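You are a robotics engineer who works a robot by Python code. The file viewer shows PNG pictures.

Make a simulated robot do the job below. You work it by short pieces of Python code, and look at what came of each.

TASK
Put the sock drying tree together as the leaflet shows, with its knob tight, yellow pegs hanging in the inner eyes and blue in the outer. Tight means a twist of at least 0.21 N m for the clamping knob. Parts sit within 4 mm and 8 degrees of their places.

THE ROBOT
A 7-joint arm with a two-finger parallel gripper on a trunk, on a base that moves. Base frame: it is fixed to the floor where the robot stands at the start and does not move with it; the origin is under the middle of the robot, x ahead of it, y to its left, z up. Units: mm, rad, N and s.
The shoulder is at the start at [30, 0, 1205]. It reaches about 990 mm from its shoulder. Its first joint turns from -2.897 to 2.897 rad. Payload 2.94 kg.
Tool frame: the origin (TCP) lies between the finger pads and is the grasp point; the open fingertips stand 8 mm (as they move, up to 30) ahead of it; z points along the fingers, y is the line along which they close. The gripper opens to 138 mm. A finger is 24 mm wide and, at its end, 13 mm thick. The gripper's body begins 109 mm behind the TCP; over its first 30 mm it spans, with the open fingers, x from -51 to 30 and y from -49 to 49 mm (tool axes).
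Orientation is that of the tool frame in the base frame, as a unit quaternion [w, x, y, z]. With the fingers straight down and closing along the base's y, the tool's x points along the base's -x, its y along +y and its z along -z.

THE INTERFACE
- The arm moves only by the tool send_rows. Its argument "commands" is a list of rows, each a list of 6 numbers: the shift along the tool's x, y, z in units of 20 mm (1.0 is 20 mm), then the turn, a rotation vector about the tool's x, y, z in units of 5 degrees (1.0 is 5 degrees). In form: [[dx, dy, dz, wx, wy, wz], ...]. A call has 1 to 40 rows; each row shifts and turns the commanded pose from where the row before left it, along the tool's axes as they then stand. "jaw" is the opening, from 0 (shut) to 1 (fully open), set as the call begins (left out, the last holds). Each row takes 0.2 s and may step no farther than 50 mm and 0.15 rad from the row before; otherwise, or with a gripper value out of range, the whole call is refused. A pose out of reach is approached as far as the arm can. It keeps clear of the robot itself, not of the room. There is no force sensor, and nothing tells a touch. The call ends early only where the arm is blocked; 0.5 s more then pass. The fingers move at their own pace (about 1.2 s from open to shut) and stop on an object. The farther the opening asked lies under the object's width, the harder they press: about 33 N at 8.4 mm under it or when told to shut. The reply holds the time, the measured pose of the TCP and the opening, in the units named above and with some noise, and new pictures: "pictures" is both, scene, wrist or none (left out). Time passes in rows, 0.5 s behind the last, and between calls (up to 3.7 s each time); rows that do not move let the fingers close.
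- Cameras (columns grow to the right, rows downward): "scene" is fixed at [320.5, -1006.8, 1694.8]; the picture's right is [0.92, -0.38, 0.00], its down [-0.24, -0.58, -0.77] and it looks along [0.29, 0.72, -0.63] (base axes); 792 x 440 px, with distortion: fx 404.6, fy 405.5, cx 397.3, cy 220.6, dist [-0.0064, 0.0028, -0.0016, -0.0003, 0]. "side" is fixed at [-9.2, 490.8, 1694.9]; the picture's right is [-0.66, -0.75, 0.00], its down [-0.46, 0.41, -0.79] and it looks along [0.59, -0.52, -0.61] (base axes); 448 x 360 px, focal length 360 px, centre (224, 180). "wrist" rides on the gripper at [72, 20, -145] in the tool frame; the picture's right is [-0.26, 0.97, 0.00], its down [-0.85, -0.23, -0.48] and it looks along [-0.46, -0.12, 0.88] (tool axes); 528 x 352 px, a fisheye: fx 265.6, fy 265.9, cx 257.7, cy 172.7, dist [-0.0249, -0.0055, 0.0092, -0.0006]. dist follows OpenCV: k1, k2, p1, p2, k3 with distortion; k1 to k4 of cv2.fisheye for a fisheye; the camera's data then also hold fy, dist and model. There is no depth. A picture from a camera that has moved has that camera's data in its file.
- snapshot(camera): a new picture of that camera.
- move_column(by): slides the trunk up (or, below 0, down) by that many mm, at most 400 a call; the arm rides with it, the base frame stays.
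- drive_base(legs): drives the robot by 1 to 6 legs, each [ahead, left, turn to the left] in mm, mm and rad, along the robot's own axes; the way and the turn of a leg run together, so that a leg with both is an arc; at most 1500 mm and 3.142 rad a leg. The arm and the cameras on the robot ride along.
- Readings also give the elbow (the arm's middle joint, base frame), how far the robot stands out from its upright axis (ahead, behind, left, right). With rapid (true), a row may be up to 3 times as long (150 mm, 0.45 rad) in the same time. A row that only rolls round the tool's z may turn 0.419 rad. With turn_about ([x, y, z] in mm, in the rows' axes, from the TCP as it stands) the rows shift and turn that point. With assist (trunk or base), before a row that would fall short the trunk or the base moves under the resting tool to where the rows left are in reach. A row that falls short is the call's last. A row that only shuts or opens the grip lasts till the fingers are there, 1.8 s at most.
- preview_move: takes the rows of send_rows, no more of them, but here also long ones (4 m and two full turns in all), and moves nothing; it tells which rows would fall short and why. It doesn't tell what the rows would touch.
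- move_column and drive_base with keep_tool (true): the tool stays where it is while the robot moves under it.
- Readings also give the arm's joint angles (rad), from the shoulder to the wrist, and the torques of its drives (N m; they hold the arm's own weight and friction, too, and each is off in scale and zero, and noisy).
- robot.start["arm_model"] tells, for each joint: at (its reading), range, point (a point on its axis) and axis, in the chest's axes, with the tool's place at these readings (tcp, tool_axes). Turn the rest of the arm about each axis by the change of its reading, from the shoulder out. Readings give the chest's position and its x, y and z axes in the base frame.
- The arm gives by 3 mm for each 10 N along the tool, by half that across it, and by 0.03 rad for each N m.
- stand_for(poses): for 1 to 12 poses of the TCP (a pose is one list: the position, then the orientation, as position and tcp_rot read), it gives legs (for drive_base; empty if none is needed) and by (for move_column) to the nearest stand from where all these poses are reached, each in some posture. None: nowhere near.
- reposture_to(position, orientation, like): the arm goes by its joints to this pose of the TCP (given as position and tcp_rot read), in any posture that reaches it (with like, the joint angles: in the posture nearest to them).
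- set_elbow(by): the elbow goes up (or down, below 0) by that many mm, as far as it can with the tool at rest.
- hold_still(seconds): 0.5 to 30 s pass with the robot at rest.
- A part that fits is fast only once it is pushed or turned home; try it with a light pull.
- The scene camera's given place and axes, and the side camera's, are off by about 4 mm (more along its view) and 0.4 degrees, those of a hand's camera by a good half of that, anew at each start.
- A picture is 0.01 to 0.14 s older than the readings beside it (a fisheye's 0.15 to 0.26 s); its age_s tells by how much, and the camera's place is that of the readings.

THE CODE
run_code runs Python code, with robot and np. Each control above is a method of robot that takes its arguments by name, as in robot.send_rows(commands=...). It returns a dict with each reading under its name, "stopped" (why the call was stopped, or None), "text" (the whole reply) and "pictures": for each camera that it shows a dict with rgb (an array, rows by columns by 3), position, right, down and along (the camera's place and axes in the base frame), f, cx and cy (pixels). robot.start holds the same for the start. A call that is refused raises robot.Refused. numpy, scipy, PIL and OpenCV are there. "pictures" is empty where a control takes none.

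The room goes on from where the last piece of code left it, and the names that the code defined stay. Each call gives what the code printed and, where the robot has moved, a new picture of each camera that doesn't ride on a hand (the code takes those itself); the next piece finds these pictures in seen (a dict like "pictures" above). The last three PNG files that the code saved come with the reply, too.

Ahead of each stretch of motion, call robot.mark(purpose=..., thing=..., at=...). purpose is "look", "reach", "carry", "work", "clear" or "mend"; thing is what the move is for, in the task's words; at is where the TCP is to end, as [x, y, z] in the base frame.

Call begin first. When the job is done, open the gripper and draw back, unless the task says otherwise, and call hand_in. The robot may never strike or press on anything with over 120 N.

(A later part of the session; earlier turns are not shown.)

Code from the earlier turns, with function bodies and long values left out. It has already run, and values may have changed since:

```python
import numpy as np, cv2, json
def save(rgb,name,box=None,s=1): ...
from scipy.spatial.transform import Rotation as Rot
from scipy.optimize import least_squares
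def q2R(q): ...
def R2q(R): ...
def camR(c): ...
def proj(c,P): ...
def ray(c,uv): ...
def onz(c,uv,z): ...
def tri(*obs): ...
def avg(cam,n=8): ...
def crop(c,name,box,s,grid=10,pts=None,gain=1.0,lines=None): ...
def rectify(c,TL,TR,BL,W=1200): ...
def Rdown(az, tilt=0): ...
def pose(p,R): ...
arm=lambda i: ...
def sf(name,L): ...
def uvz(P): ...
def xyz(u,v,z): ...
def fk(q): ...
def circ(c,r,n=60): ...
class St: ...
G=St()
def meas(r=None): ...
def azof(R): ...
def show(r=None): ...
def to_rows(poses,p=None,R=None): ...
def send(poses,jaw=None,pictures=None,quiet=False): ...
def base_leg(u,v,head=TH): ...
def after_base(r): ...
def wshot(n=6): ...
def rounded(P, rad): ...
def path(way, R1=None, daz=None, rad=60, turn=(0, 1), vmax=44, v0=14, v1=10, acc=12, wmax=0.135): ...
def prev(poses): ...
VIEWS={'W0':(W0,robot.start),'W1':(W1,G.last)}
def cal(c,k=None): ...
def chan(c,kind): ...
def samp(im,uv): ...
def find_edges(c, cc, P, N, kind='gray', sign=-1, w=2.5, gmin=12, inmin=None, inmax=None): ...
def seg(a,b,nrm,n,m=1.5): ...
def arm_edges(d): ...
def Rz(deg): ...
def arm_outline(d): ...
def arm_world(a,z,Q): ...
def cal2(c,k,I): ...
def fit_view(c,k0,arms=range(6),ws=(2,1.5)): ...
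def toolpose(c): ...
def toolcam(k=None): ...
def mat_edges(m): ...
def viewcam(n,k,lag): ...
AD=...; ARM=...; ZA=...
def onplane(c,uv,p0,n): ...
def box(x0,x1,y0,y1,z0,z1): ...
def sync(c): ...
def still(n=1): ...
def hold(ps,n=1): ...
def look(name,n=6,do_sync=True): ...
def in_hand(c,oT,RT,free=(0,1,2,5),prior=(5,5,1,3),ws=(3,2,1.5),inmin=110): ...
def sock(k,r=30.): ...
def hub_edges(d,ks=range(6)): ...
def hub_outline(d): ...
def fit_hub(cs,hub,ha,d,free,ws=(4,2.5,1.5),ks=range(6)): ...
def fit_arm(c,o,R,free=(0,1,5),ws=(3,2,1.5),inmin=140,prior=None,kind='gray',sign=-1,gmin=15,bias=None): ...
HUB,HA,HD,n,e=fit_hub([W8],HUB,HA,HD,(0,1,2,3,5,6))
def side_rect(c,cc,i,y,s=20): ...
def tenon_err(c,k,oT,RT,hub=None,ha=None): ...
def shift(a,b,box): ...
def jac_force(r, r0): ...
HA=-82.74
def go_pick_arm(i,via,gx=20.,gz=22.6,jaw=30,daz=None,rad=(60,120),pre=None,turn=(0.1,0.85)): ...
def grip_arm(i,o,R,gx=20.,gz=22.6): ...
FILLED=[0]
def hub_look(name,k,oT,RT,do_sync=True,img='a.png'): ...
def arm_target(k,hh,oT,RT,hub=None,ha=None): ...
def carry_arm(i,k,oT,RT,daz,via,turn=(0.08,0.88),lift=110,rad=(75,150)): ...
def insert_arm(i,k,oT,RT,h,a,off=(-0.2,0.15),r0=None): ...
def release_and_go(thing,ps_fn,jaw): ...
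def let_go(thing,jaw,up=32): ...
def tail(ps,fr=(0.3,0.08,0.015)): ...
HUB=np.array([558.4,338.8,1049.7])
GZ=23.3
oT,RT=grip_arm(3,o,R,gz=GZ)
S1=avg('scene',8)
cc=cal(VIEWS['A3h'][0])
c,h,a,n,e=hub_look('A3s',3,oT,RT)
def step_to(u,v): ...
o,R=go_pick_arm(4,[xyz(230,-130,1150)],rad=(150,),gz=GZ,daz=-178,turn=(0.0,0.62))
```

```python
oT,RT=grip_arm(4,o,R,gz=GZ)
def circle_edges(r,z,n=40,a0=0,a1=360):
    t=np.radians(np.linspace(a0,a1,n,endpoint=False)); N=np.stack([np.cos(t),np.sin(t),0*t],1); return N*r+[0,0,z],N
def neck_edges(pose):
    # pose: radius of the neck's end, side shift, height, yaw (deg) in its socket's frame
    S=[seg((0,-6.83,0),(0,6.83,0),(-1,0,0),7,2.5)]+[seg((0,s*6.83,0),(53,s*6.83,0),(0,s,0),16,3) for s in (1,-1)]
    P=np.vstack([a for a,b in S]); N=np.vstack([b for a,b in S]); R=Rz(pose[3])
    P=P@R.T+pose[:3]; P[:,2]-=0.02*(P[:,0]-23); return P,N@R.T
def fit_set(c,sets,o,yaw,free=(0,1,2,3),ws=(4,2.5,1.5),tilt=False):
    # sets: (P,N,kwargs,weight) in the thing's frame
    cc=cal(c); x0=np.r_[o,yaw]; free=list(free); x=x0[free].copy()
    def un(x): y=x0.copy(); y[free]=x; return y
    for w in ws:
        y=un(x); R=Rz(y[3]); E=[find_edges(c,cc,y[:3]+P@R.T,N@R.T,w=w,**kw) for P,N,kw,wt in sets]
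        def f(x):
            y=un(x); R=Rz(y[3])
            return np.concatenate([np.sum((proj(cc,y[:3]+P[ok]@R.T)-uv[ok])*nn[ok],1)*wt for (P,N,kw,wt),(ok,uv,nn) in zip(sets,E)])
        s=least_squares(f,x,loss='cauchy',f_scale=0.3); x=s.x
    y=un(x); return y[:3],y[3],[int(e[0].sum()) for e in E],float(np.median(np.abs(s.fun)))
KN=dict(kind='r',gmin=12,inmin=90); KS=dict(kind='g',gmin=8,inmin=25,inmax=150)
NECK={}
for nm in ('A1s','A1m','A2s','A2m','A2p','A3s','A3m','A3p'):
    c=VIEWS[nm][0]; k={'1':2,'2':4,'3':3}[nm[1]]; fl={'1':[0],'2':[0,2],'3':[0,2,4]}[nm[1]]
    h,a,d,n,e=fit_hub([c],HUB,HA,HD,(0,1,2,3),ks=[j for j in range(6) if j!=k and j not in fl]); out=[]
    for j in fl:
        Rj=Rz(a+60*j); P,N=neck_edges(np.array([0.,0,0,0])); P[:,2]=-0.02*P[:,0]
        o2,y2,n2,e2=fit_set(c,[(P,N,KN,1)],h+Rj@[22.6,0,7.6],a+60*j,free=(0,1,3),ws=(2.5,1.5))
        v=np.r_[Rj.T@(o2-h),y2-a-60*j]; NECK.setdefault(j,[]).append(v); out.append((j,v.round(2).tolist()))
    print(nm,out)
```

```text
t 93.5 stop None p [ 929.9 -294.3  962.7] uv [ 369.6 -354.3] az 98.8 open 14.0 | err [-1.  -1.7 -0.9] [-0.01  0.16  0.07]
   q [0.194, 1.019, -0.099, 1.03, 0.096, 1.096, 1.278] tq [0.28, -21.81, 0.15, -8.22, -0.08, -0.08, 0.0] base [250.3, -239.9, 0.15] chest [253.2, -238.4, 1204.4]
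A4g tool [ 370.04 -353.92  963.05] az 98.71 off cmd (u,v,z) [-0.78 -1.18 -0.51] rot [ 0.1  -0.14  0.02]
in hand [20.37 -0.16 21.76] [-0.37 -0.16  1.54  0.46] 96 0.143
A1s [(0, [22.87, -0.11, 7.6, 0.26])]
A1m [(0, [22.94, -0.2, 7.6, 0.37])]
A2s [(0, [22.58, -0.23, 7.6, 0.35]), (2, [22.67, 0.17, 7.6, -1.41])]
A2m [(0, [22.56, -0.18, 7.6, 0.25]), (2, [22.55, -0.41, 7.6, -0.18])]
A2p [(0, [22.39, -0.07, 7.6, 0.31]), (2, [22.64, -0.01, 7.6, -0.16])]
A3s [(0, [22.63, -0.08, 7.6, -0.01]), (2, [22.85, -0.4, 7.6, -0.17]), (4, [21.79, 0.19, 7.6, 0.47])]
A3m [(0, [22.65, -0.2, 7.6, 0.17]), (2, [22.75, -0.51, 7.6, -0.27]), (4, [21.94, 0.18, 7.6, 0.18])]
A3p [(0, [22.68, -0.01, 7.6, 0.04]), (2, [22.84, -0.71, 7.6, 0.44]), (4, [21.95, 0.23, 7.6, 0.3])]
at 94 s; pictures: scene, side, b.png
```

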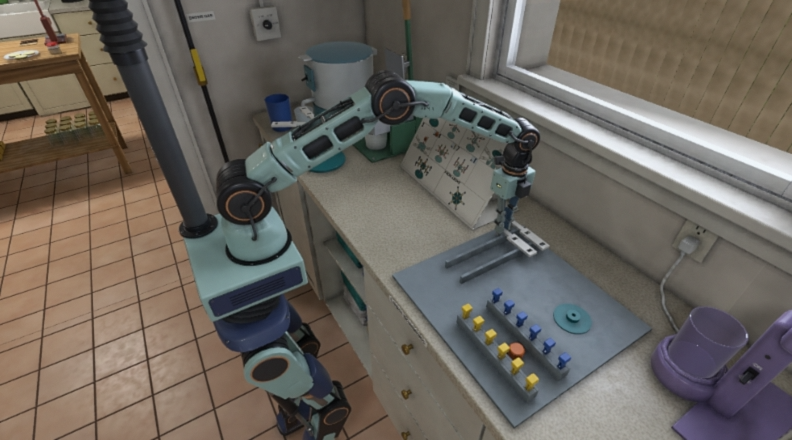

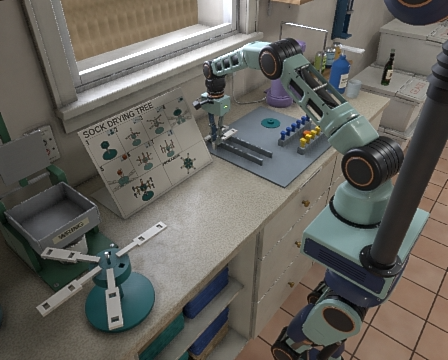

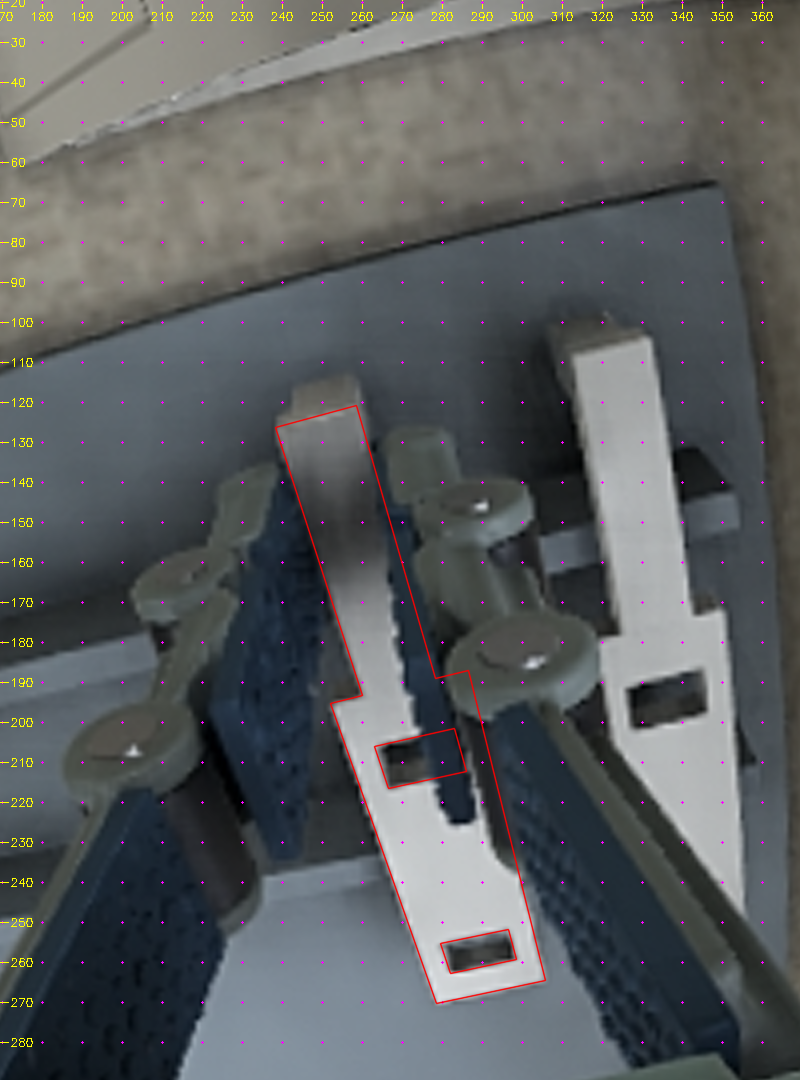

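```python
NP={0:np.array([22.62,-0.13,7.6,0.2]),2:np.array([22.72,-0.35,7.6,-0.1]),4:np.array([21.9,0.2,7.6,0.3]),3:np.array([22.3,0.2,7.6,0])}
def hub_sets(k):
    S=[]
    ks=[j for j in range(6) if j!=k and j not in FILLED]
    if ks: S.append(hub_edges(HD,ks)+(KS,1.0))
    for j in FILLED:
        if j==k: continue
        P,N=neck_edges(NP[j]); R=Rz(60*j); S.append((P@R.T,N@R.T,KN,0.7))
    return S
def hub_look(name,k,oT,RT,do_sync=True,img='a.png',extra=[]):
    c=look(name,do_sync=do_sync)
    h,a,n,e=fit_set(c,hub_sets(k)+extra,HUB,HA); print('hub',h.round(2),round(a,2),n,round(e,3),'tenon',*tenon_err(c,k,oT,RT,h,a))
    cc=cal(c); tc=toolcam()
    crop(c,img,(160,0,350,280),4,gain=1.5,lines=[proj(tc,oT+q@RT.T) for q in arm_outline(AD)]+[proj(cc,h+q@Rz(a).T) for q in hub_outline(HD)])
    return c,h,a,n,e
HUB=np.array([558.8,339.1,1049.8])
carry_arm(4,1,oT,RT,58,[xyz(190,-40,1165)],turn=(0.15,0.88))
c,h,a,n,e=hub_look('A4s',1,oT,RT)
crop(c,'b.png',(230,95,280,145),14,gain=1.8,grid=5,lines=[proj(cal(c),h+q@Rz(a).T) for q in hub_outline(HD)])
```

```text
25
preview: every row is in reach
t 98.6 stop None p [ 599.8  323.4 1109.8] uv [136.7 306.2] az 156.7 open 14.0 | err [1.7 0.8 0.2] [-0.09  0.14 -0.12]
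   q [-0.796, 0.857, 0.241, 0.927, -0.185, 1.377, 1.548] tq [0.31, -20.74, 1.69, -8.57, -0.11, -0.14, 0.02] base [250.3, -239.9, 0.15] chest [253.2, -238.4, 1204.9]
A4s tool [ 136.62  307.52 1109.36] az 156.61 off cmd (u,v,z) [ 1.75  1.76 -0.19] rot [ 0.09 -0.03 -0.19]
hub [ 557.62  339.66 1051.15] -82.8 [28, 39, 22, 29, 20] 0.184 tenon [1.88 2.52 6.46] [ 0.09  0.   -0.13]
at 99 s; pictures: scene, side, a.png, b.png
```

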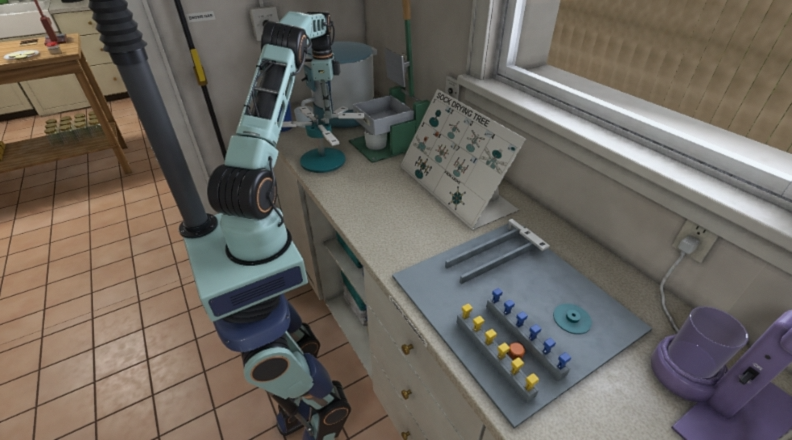

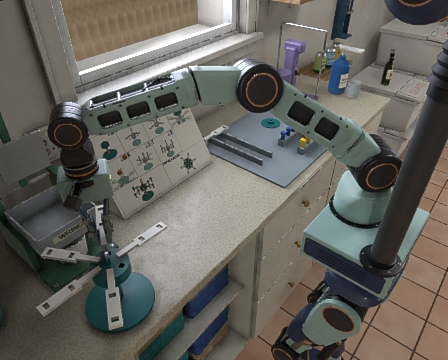

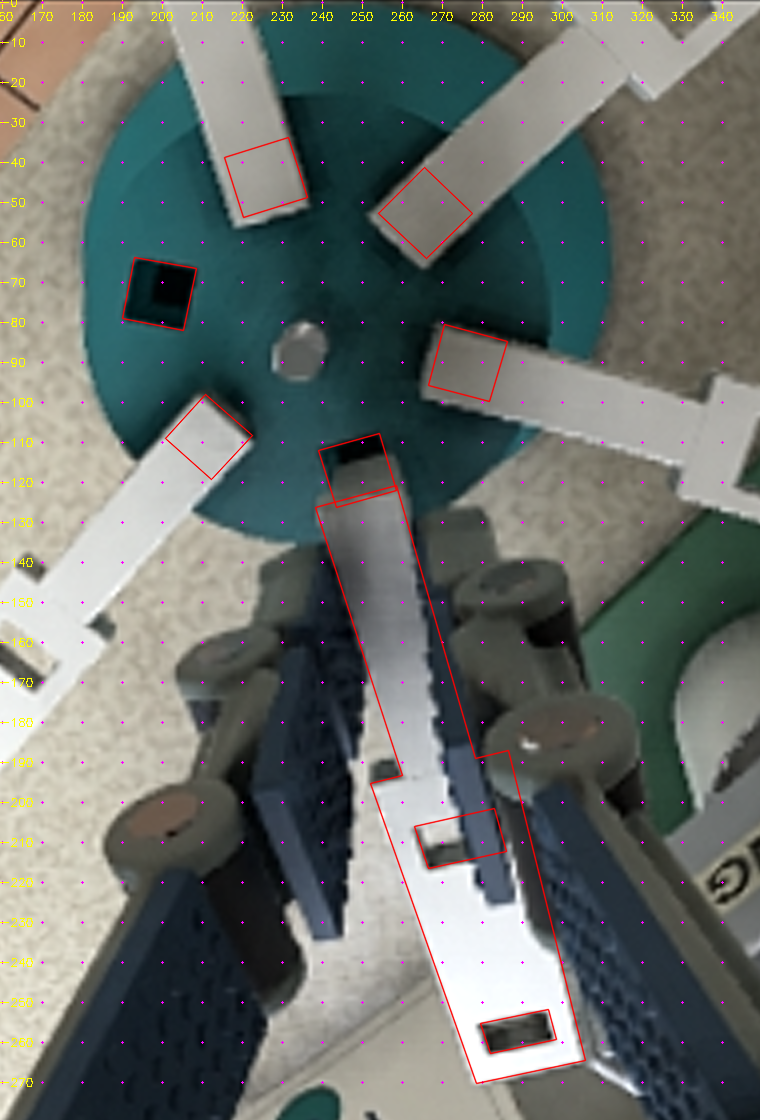

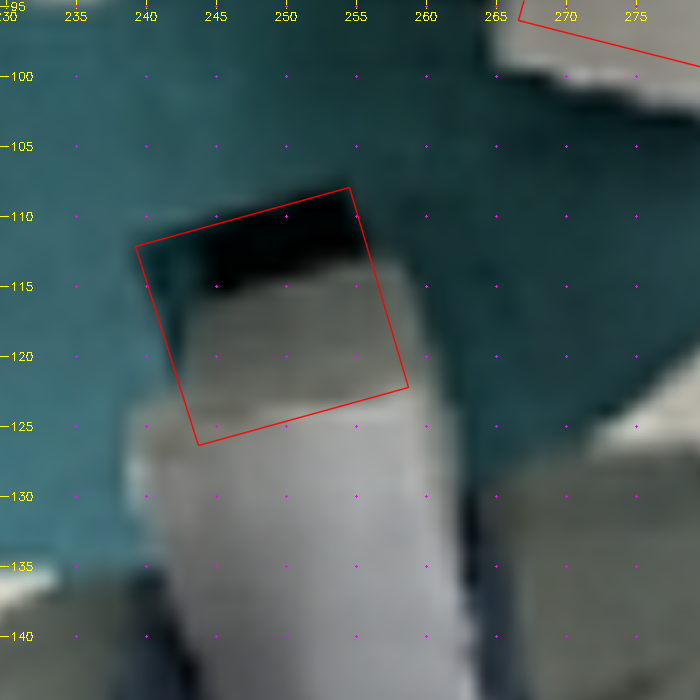

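```python
def insert_arm(i,k,oT,RT,h,a,off=(-0.2,0.15),hs=(5.5,3.5,1,-1.5,-3.4,-3.9,-4),extra=[],over=3.0):
    r0=G.last; Ra=Rz(a+60*k); d=Ra@[off[0],off[1],0]
    robot.mark(purpose='work',thing='arm %d into its socket'%(i+1),at=arm_target(k,-22,oT,RT)[0].tolist())
    T=lambda hh: arm_target(k,hh,oT,RT,h,a)[0]+d; tR=arm_target(k,0,oT,RT,h,a)[1]
    send([(T(hh),tR) for hh in hs],quiet=True); F=jac_force(G.last,r0); print('mouth force',F)
    c,h2,a2,n,e=hub_look('A%dm'%i,k,oT,RT,do_sync=False,img='b.png',extra=extra); te=tenon_err(c,k,oT,RT,h2,a2)[0]
    assert F[2]<4.5 and te[2]<-2.2, 'not entered'
    p0=G.cp.copy(); p1=p0+[0,0,-(22.5+te[2])-over]
    send([(p0+(p1-p0)*f,G.cR) for f in (0.22,0.5,0.75,0.9,0.98,1)]); F=jac_force(G.last,r0); print('seat force',F)
    c,h2,a2,n,e=hub_look('A%dp'%i,k,oT,RT,do_sync=False,img='c.png',extra=extra)
    return r0
r0=insert_arm(4,1,oT,RT,h,a,off=(-0.45,0.0))
```

```text
mouth force [-0.3 -0.8  0.2]
A4m tool [ 134.26  305.67 1098.29] az 156.64 off cmd (u,v,z) [ 0.88 -1.02 -0.61] rot [ 0.04 -0.12 -0.1 ]
hub [ 558.5   339.14 1050.32] -82.73 [28, 35, 24, 30, 25] 0.175 tenon [-0.09 -0.21 -3.81] [ 0.08 -0.1  -0.17]
t 101.7 stop None p [ 596.8  322.  1078.4] uv [133.5 305.3] az 156.7 open 14.0 | err [ 0.4 -1.3  1.2] [-0.09  0.14 -0.06]
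   q [-0.794, 0.866, 0.234, 0.997, -0.185, 1.3, 1.555] tq [0.7, -16.94, 1.46, -6.46, -0.15, 0.05, -0.01] base [250.3, -239.9, 0.15] chest [253.8, -239.8, 1205.1]
seat force [0.  0.6 5.8]
A4p tool [ 133.43  305.73 1078.38] az 156.70 off cmd (u,v,z) [ 0.06 -0.96  1.17] rot [-0.01  0.03 -0.04]
hub [ 557.55  338.89 1049.38] -82.66 [28, 37, 23, 15, 25] 0.17 tenon [ -0.15  -0.14 -22.75] [-0.02  0.02 -0.18]
at 102 s; pictures: scene, side, b.png, c.png
```

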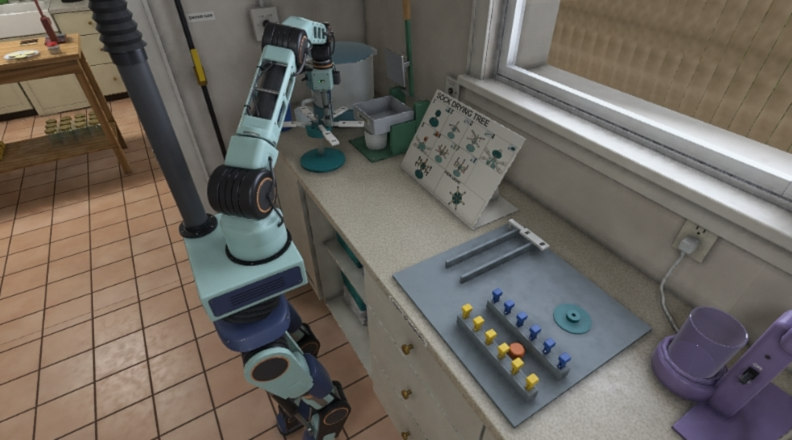

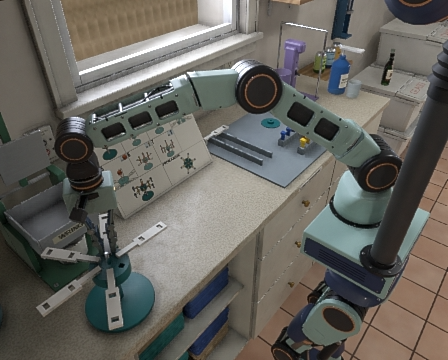

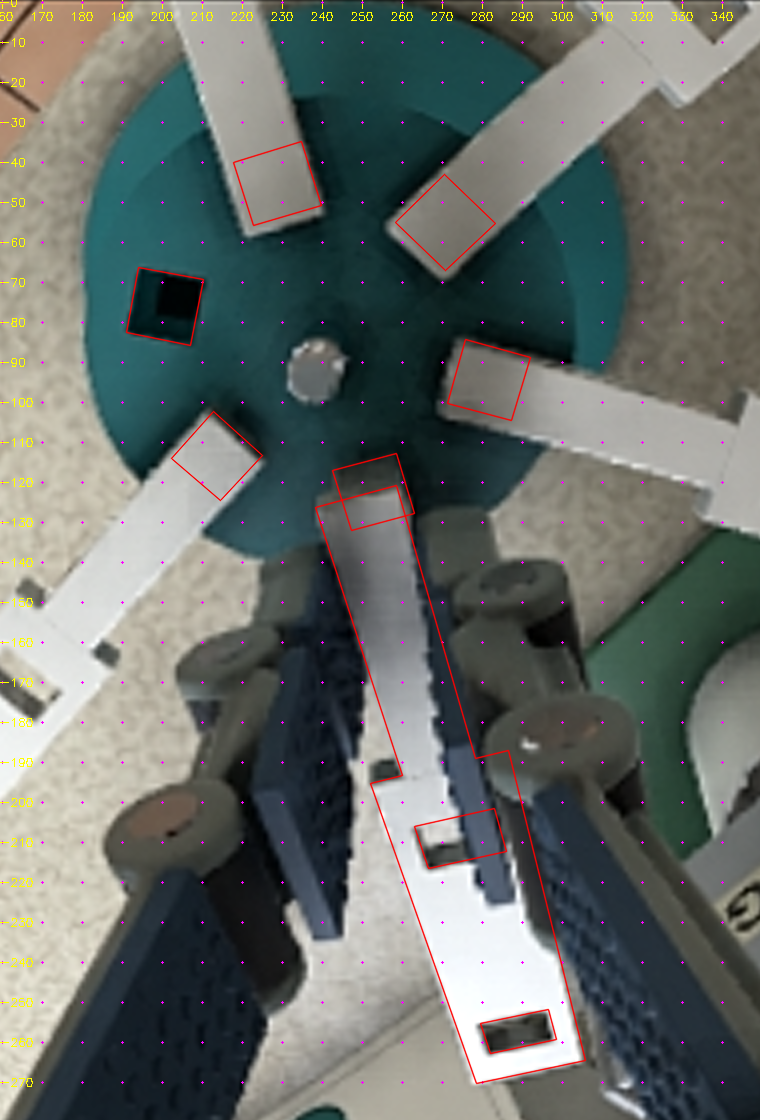

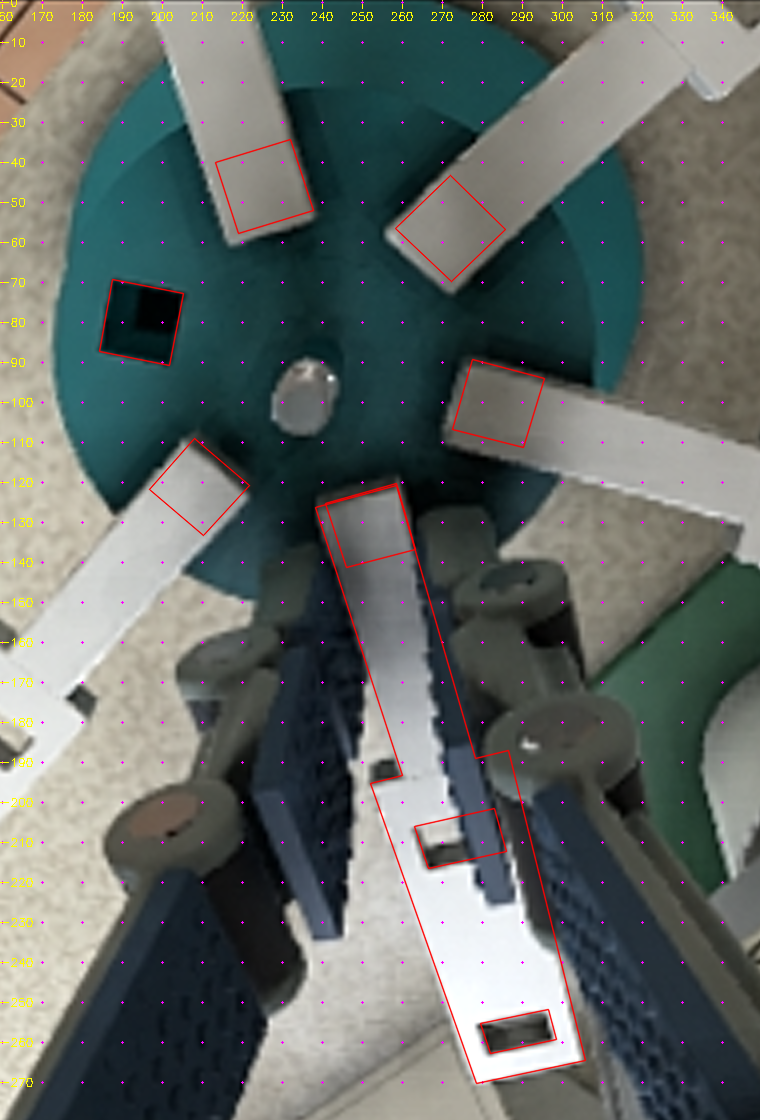

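```python
FILLED.append(1); NP[1]=np.array([22.4,-0.1,7.6,0])
robot.mark(purpose='clear',thing='arm 5 of the tree',at=(G.cp+[0,0,70]).tolist())
send(still(1)+tail(path([G.cp+[0,0,70]],v0=10,v1=14),(0.2,)),jaw=30,quiet=True); cH=look('H5')
GXP=74.; GZP=19.
o=xyz(ARM[5][0]-1,ARM[5][1]+1.3,ZA); R=Rz(ARM[5][2]); tp=o+R@[GXP,0,GZP]; tR=Rdown(azof(R)+180)
robot.mark(purpose='reach',thing='arm 6 of the tree',at=tp.tolist())
step_to(-287,-300)
ps=tail(path([xyz(200,-170,1150),xyz(335,-409,1045),tp+[0,0,30]],tR,rad=[150,80],turn=(0,0.7),v0=12)); print(len(ps)); prev(ps)
print(robot.preview_move(commands=to_rows(ps+[(tp,tR)]))['text'])
```

```text
H5 tool [ 134.59  305.64 1146.66] az 156.63 off cmd (u,v,z) [ 1.21 -1.05 -0.56] rot [ 0.05  0.1  -0.11]
t 105.6 stop None p [ 619.3  222.2 1146.8] uv [140.7 203.3] az 156.8 open 30.2 | err [ 0.4 -0.2 -0.5] [-0.12 -0.09  0.13]
   q [-0.806, 0.834, 0.234, 0.857, -0.173, 1.466, 1.539] tq [0.26, -20.45, 1.58, -8.58, -0.12, -0.1, 0.06] base [275.7, -340.0, 0.148] chest [275.1, -338.7, 1205.5]
base at [-284.  -300.5    0. ]
23
preview: every row is in reach
every row is in reach
at 106 s; pictures: scene, side
```

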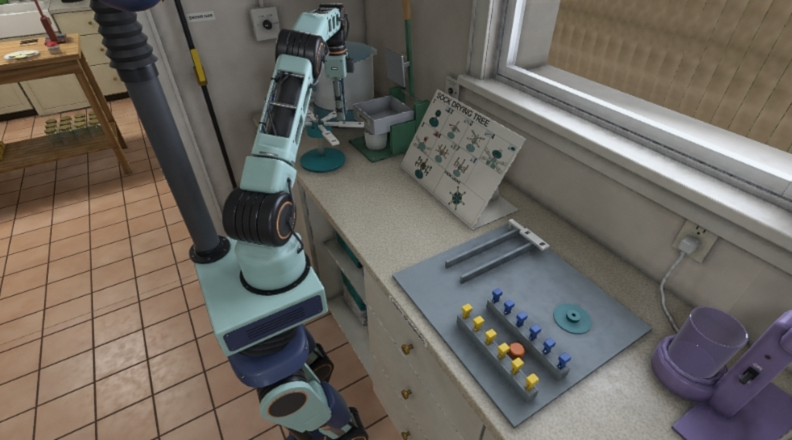

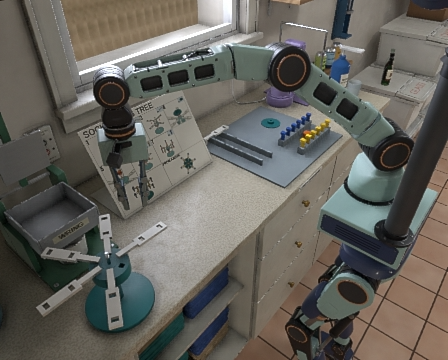

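```python
import itertools
def boxpts(x0,x1,y0,y1,z0,z1): return np.array(list(itertools.product(np.linspace(x0,x1,4),np.linspace(y0,y1,4),np.linspace(z0,z1,4))))
HANDP=np.vstack([boxpts(55,104,3,42,-185,-130),boxpts(-55,32,-62,62,-190,-109),boxpts(-12,12,-40,40,-109,30)])
def leaflet_gap(poses,pts=HANDP):
    b=np.array([324,901.]); t=np.array([472,1162.]); d=(t-b)/np.linalg.norm(t-b); L=np.linalg.norm(t-b); m=1e9
    for p,R in poses:
        Q=uvz(p+pts@R.T); s=np.clip((Q[:,[0,2]]-b)@d,0,L); e=Q[:,[0,2]]-b-s[:,None]*d; dv=np.maximum(0,np.maximum(-279-Q[:,1],Q[:,1]-142))
        m=min(m,np.sqrt((e**2).sum(1)+dv**2).min())
    return round(m,1)
print(leaflet_gap(ps+[(tp,tR)]))
assert leaflet_gap(ps+[(tp,tR)])>15
send(ps,jaw=40); c=look('A5h')
o,R,x,n,e=fit_arm(c,o,R,free=(0,1,2,5),ws=(4,2.5,1.5),inmin=110); print('arm in rack',x.round(2),n,round(e,3))
cc=cal(c); crop(c,'a.png',(150,0,370,260),4,gain=1.1,lines=[proj(cc,o+q@R.T) for q in arm_outline(AD)])
```

```text
24.0
t 110.3 stop None p [ 988.7 -339.   989.2] uv [ 420.9 -407.4] az 98.9 open 40.2 | err [ 1.2  0.  -0.1] [-0.09  0.07 -0.01]
   q [0.106, 1.119, -0.136, 0.757, 0.126, 1.271, 1.36] tq [0.56, -23.48, 0.01, -8.51, -0.05, -0.17, 0.02] base [275.7, -340.4, 0.148] chest [275.2, -339.0, 1205.5]
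A5h tool [ 420.28 -406.55  989.24] az 99.15 off cmd (u,v,z) [ 0.54  0.64 -0.08] rot [-0.05 -0.12  0.21]
arm in rack [ 1.56 -0.1  -0.44 -0.15] 159 0.179
at 110 s; pictures: scene, side, a.png
```

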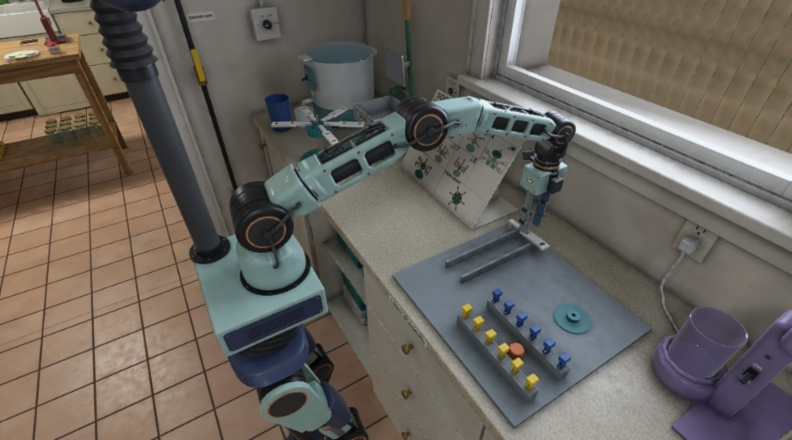

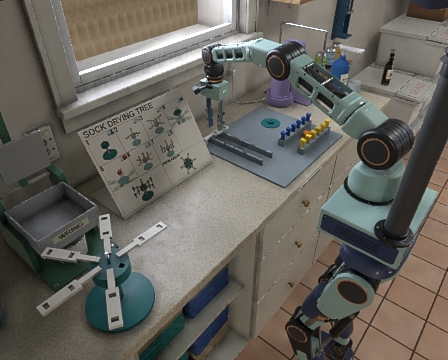

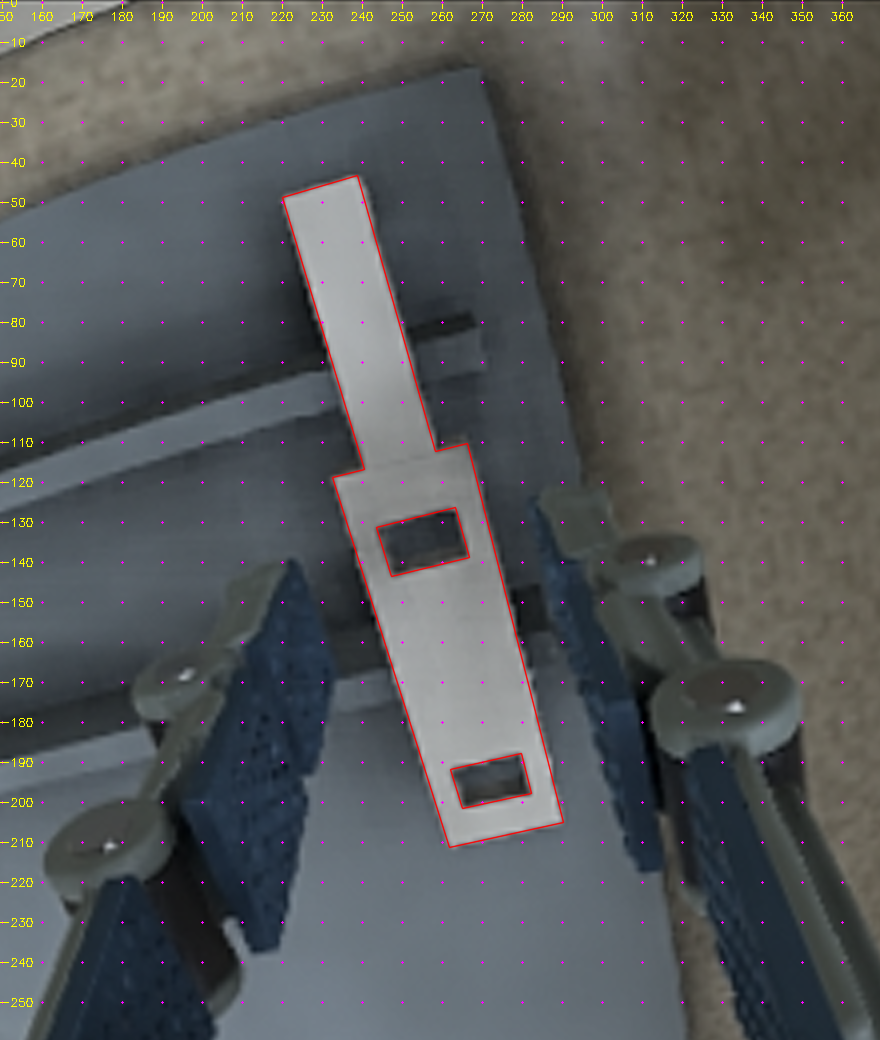

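```python
oT,RT=grip_arm(5,o,R,gx=GXP,gz=GZP)
h,a,n,e=fit_set(cH,hub_sets(-1),HUB,HA); print(h.round(2),a,n,e)
cc=cal(cH); FULL={}
for j in FILLED:
    Rj=Rz(a+60*j)
    for kind in ('b',):
        o2,R2,x,n,e=fit_arm(cH,h+Rj@[22.5,0,7.6],Rj@Rot.from_euler('y',1.2,degrees=True).as_matrix(),free=(0,1,4,5),inmin=70,kind=kind,gmin=6,prior=(2,2,1,2)); print(j,x.round(2),n,round(e,2))
    FULL[j]=(Rz(a).T@(o2-h),Rz(a).T@R2)
crop(cH,'a.png',(120,0,400,200),4.5,gain=1.3,lines=[proj(cc,h+(FULL[j][0]+q@FULL[j][1].T)@Rz(a).T) for j in FILLED for q in arm_outline(AD)]+[proj(cc,h+hub_outline(HD)[5]@Rz(a).T)])
# where the socket itself lies in this frame
o5,y5,n,e=fit_set(cH,[hub_edges(HD,[5])+(KS,1.0)],h,a,free=(0,1)); print('socket 5 offset',(o5-h).round(2),n,e)
```

```text
t 112.2 stop None p [ 988.5 -341.7  959.2] uv [ 420.3 -410. ] az 98.6 open 26.1 | err [ 1.  -1.1  0.3] [-0.16 -0.01 -0.18]
   q [0.11, 1.152, -0.136, 0.78, 0.129, 1.216, 1.361] tq [0.31, -23.01, -0.07, -8.64, -0.06, -0.06, 0.0] base [275.7, -340.4, 0.148] chest [275.1, -339.0, 1205.5]
A5g tool [ 419.84 -408.53  958.85] az 98.68 off cmd (u,v,z) [ 0.39  0.22 -0.04] rot [-0.04 -0.07 -0.11]
in hand [74.98 -0.18 18.2 ] [-0.98 -0.18  0.8   0.09] 105 0.16
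[ 558.44  338.86 1051.15] -82.83134330714991 [28, 39, 39, 37, 39, 38] 0.17003627788511494
0 [ 0.15 -0.09  0.69  0.19] 161 0.14
2 [-0.1  -0.39  0.69  0.19] 161 0.16
4 [-0.16  0.08 -0.41  0.32] 47 0.12
3 [-0.21  0.17  1.45  0.01] 79 0.12
1 [ 0.33 -0.34  0.89 -0.  ] 161 0.18
socket 5 offset [0.17 0.05 0.  ] [28] 0.15168423064821818
at 112 s; pictures: scene, side, b.png, a.png
```

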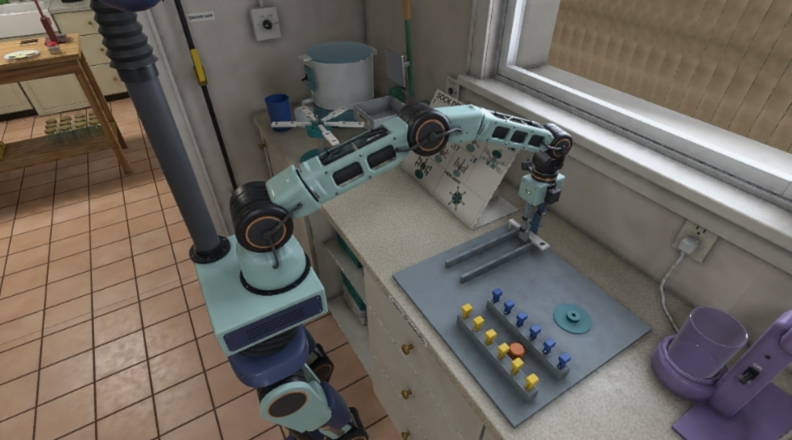

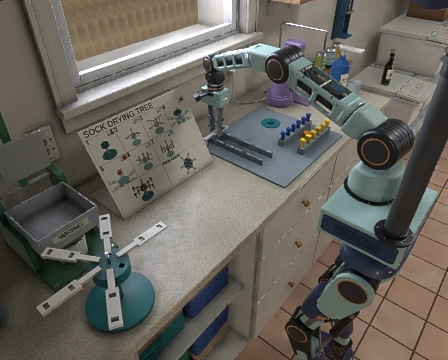

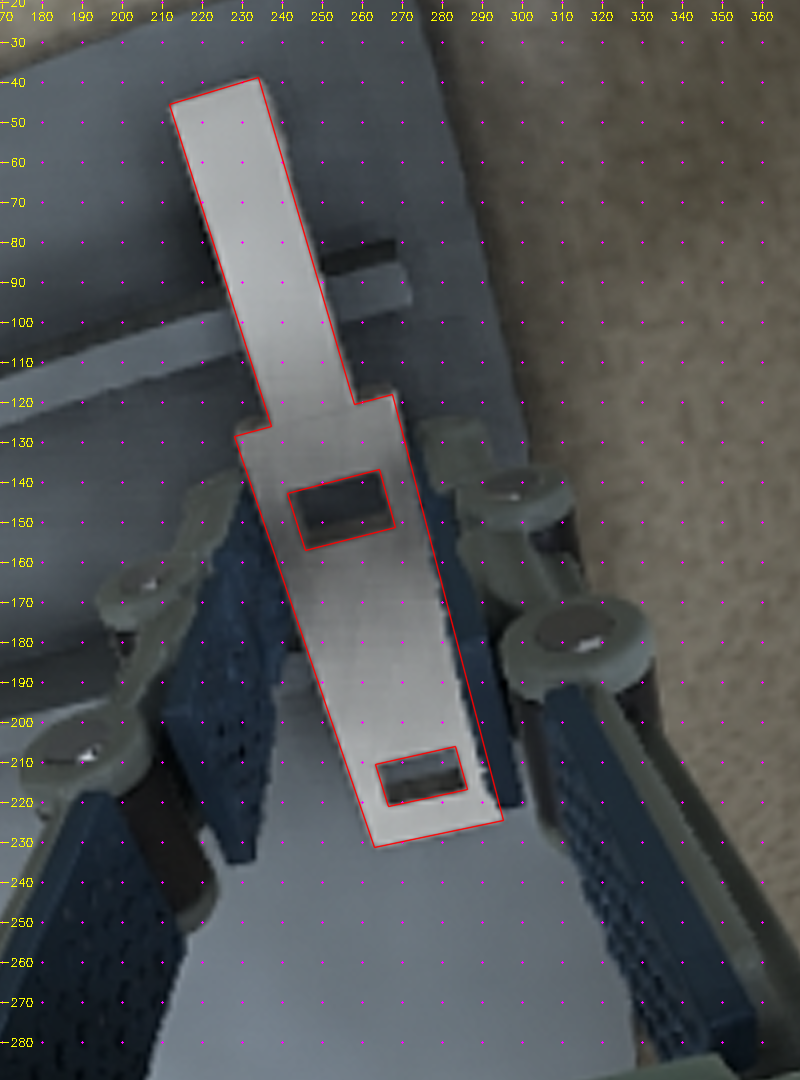

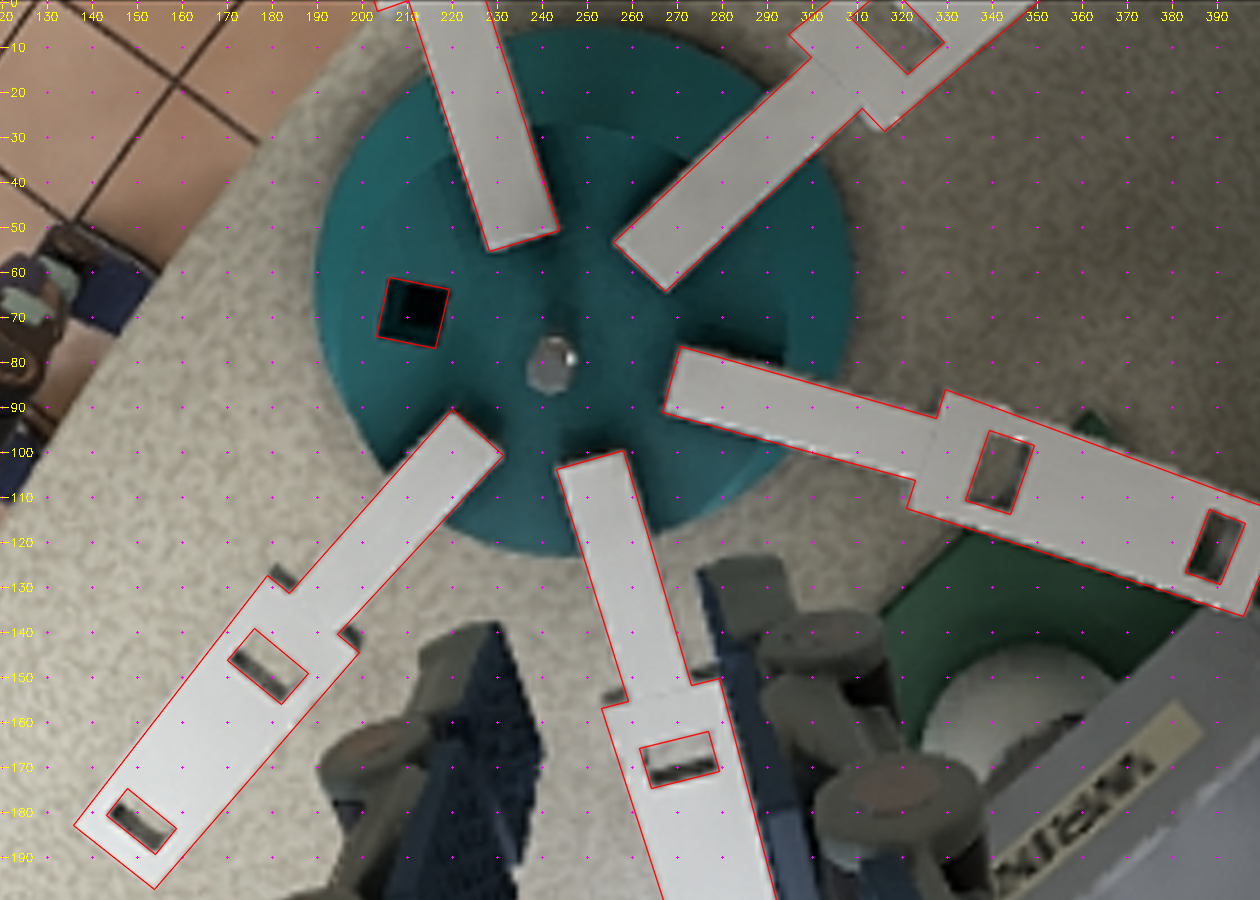

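```python
tp,tR=arm_target(5,9,oT,RT)
robot.mark(purpose='carry',thing='arm 6 of the tree',at=arm_target(5,-22,oT,RT)[0].tolist())
ps=tail(path([G.cp+[0,0,55],xyz(300,-395,1090),xyz(130,-100,1160),tp+[0,0,50],tp],tR,daz=298,rad=[35,70,150,40],turn=(0.08,0.92),v0=8,v1=7,wmax=0.145)); print(len(ps),leaflet_gap(ps))
print(max(np.linalg.norm(np.array(r[3:]))*np.radians(5) for r in to_rows(ps)))
prev(ps)
```

```text
45 25.4
0.14479866204234532
preview: every row is in reach
preview: every row is in reach
at 112 s; pictures: scene, side
```

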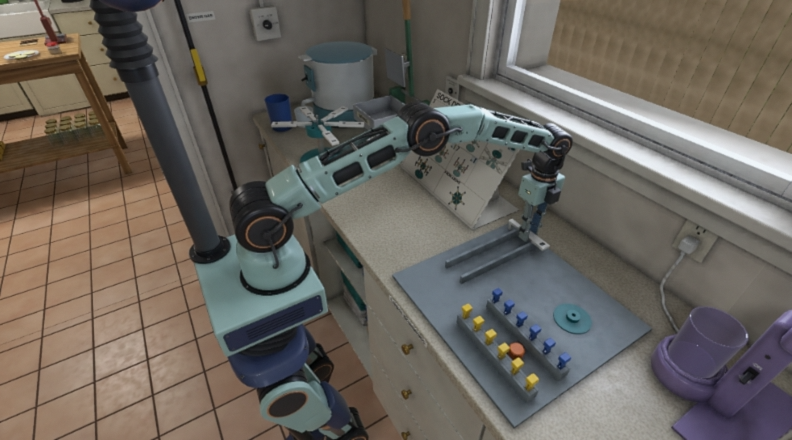

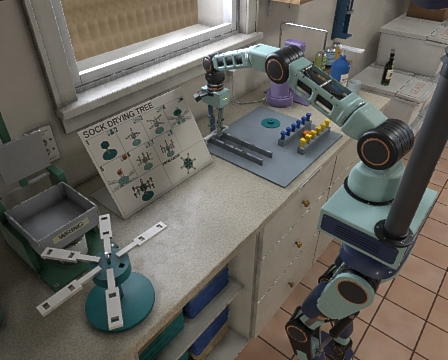

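```python
send(ps)
NP[4]=np.array([22.15,0.15,7.6,0.3]); NP[0]=np.array([22.63,-0.12,7.6,0.2])
c,h,a,n,e=hub_look('A5s',5,oT,RT)
print(in_hand(c,oT,RT,inmin=90))
crop(c,'b.png',(180,0,290,90),10,gain=1.6,grid=5,lines=[proj(cal(c),h+q@Rz(a).T) for q in hub_outline(HD)])
```

```text
t 122.1 stop None p [ 482.7  279.8 1109.4] uv [ 14.3 280.9] az 37.1 open 26.1 | err [ 1.2 -0.4  2.4] [ 0.22  0.07 -0.08]
   q [-0.766, 0.972, 0.885, 0.955, -0.696, 1.466, -2.183] tq [0.6, -20.26, 4.76, -6.7, -0.17, -0.18, 0.06] base [275.7, -340.4, 0.148] chest [275.1, -338.9, 1205.6]
A5s tool [  14.47  281.5  1108.69] az 37.00 off cmd (u,v,z) [1.25 0.04 1.68] rot [ 0.03  0.   -0.17]
hub [ 559.14  338.96 1052.37] -82.85 [39, 0, 36, 23, 0] 0.143 tenon [-0.95  0.48  8.14] [-0.03  0.02 -0.06]
(array([75.14288046, -0.11428328, 18.03854739]), array([[-9.99997812e-01,  2.09174367e-03,  1.55924305e-15],
       [ 2.09174367e-03,  9.99997812e-01, -1.27952864e-15],
       [ 1.56184432e-15,  1.27629919e-15, -1.00000000e+00]]), array([-0.16280531,  0.0650806 ,  0.16322602,  0.03036748]), 94, 0.20828684584965163)
at 122 s; pictures: scene, side, a.png, b.png
```

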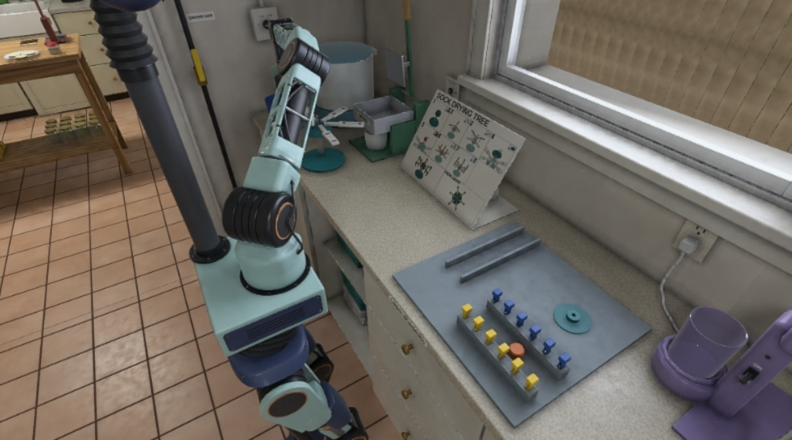

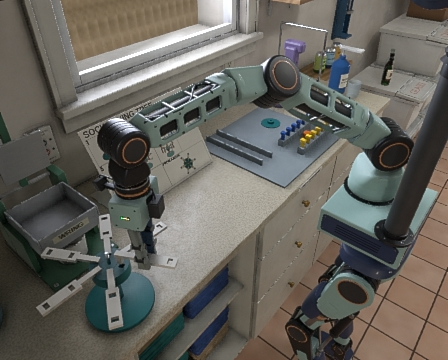

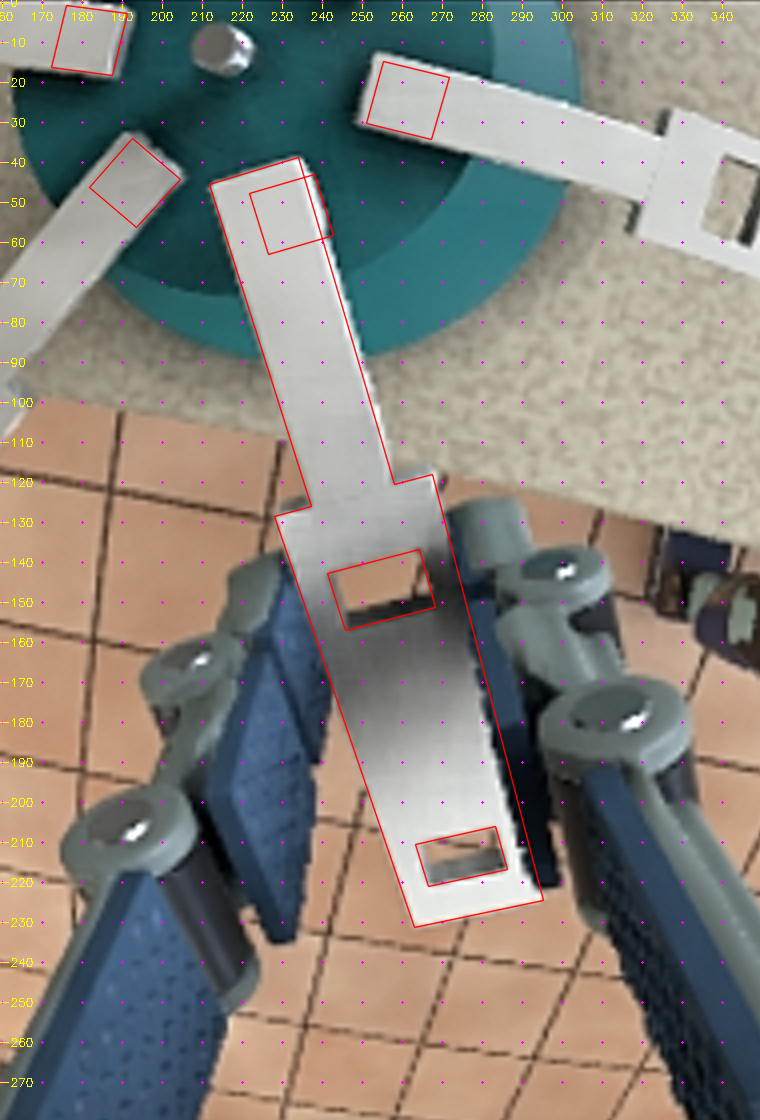

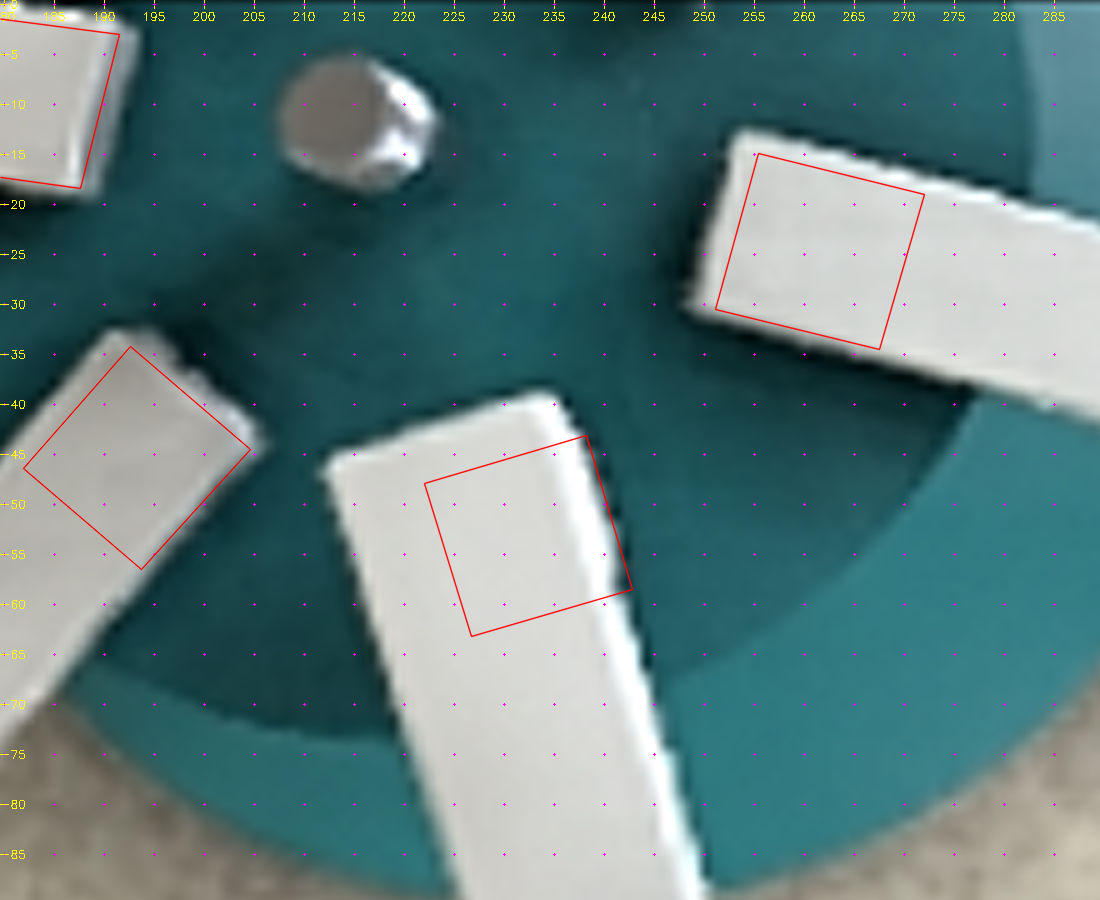

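```python
def fit_circle(c,o,r,kind,sign,gmin,free=(0,1,3),ws=(3,2,1.5),a0=0,a1=360,n=90,**kw):
    cc=cal(c); x0=np.r_[o,r]; free=list(free); x=x0[free].copy(); P,N=circle_edges(1,0,n,a0,a1)
    def un(x): y=x0.copy(); y[free]=x; return y
    for w in ws:
        y=un(x); ok,uv,nn=find_edges(c,cc,y[:3]+P*y[3],N,kind=kind,sign=sign,w=w,gmin=gmin,**kw)
        s=least_squares(lambda x:np.sum((proj(cc,un(x)[:3]+P[ok]*un(x)[3])-uv[ok])*nn[ok],1),x,loss='cauchy',f_scale=0.25); x=s.x
    return un(x),int(ok.sum()),float(np.median(np.abs(s.fun)))
ST=[]
for nm,k,fl in (('W7',-1,[]),('W8',0,[]),('W10',0,[]),('W13',0,[]),('A1s',2,[0]),('A1p',2,[0]),('A2s',4,[0,2]),('A3s',3,[0,2,4])):
    c_=VIEWS[nm][0]; h_,a_,d_,n_,e_=fit_hub([c_],HUB,HA,HD,(0,1,2,3),ks=[j for j in range(6) if j!=k and j not in fl])
    y,n_,e_=fit_circle(c_,h_,45.5,'gray',0,2.5); p_,R_=toolpose(c_)
    y2,n2,e2=fit_circle(c_,h_+[0,0,36],4,'r',-1,10,ws=(4,3,2),n=30)
    print(nm,'rim',(y[:3]-h_).round(2),y[3].round(2),n_,round(e_,2),'| stud(tool axes)',(R_.T@(y2[:3]-h_)).round(2),y2[3].round(2),n2)
c=VIEWS['A5s'][0]; p_,R_=toolpose(c)
for r_ in (45.5,46):
    y,n_,e_=fit_circle(c,h,r_,'gray',0,2.5,free=(0,1),inmax=90); print('rim',(Rz(a+300).T@(y[:3]-h)).round(2),n_,e_)
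y,n_,e_=fit_circle(c,h,46,'gray',0,2.5,free=(0,1,3),inmax=90); print('rim',(Rz(a+300).T@(y[:3]-h)).round(2),y[3],n_,e_)
for hs in (30,33,36): print(hs,(Rz(a+300).T@(onz(cal(c),(213,10.8),h[2]+hs)-h)).round(2))
```

```text
W7 rim [0.09 0.03 0.  ] 44.94 82 0.15 | stud(tool axes) [  0.71   0.83 -36.  ] 4.45 30
W8 rim [0.02 0.08 0.  ] 44.84 80 0.13 | stud(tool axes) [  0.96   0.69 -36.  ] 4.54 30
W10 rim [0.02 0.03 0.  ] 44.86 80 0.1 | stud(tool axes) [  0.79   0.56 -35.99] 4.14 27
W13 rim [0.01 0.07 0.  ] 44.91 77 0.13 | stud(tool axes) [  0.98   0.78 -36.  ] 4.41 30
A1s rim [-0.02  0.02  0.  ] 44.89 78 0.11 | stud(tool axes) [  0.65   0.56 -36.  ] 4.2 30
A1p rim [-0.01 -0.02  0.  ] 44.9 69 0.13 | stud(tool axes) [  0.65   0.51 -36.  ] 4.0 29
A2s rim [-0.16 -0.06  0.  ] 44.87 72 0.17 | stud(tool axes) [  0.9    0.88 -36.  ] 4.49 30
A3s rim [-0.03  0.    0.  ] 44.83 61 0.11 | stud(tool axes) [  1.03   0.6  -36.  ] 4.36 30
rim [-1.36 -0.14  0.  ] 27 0.4150909276410869
rim [-1.86 -0.32  0.  ] 23 0.18830257027096398
rim [-0.13  0.04  0.  ] 44.38973648557227 32 0.08892707233663548
30 [-0.71 -0.64 30.  ]
33 [-0.22 -0.27 33.  ]
36 [ 0.27  0.1  36.  ]
at 122 s; pictures: none, as the robot has not moved
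```

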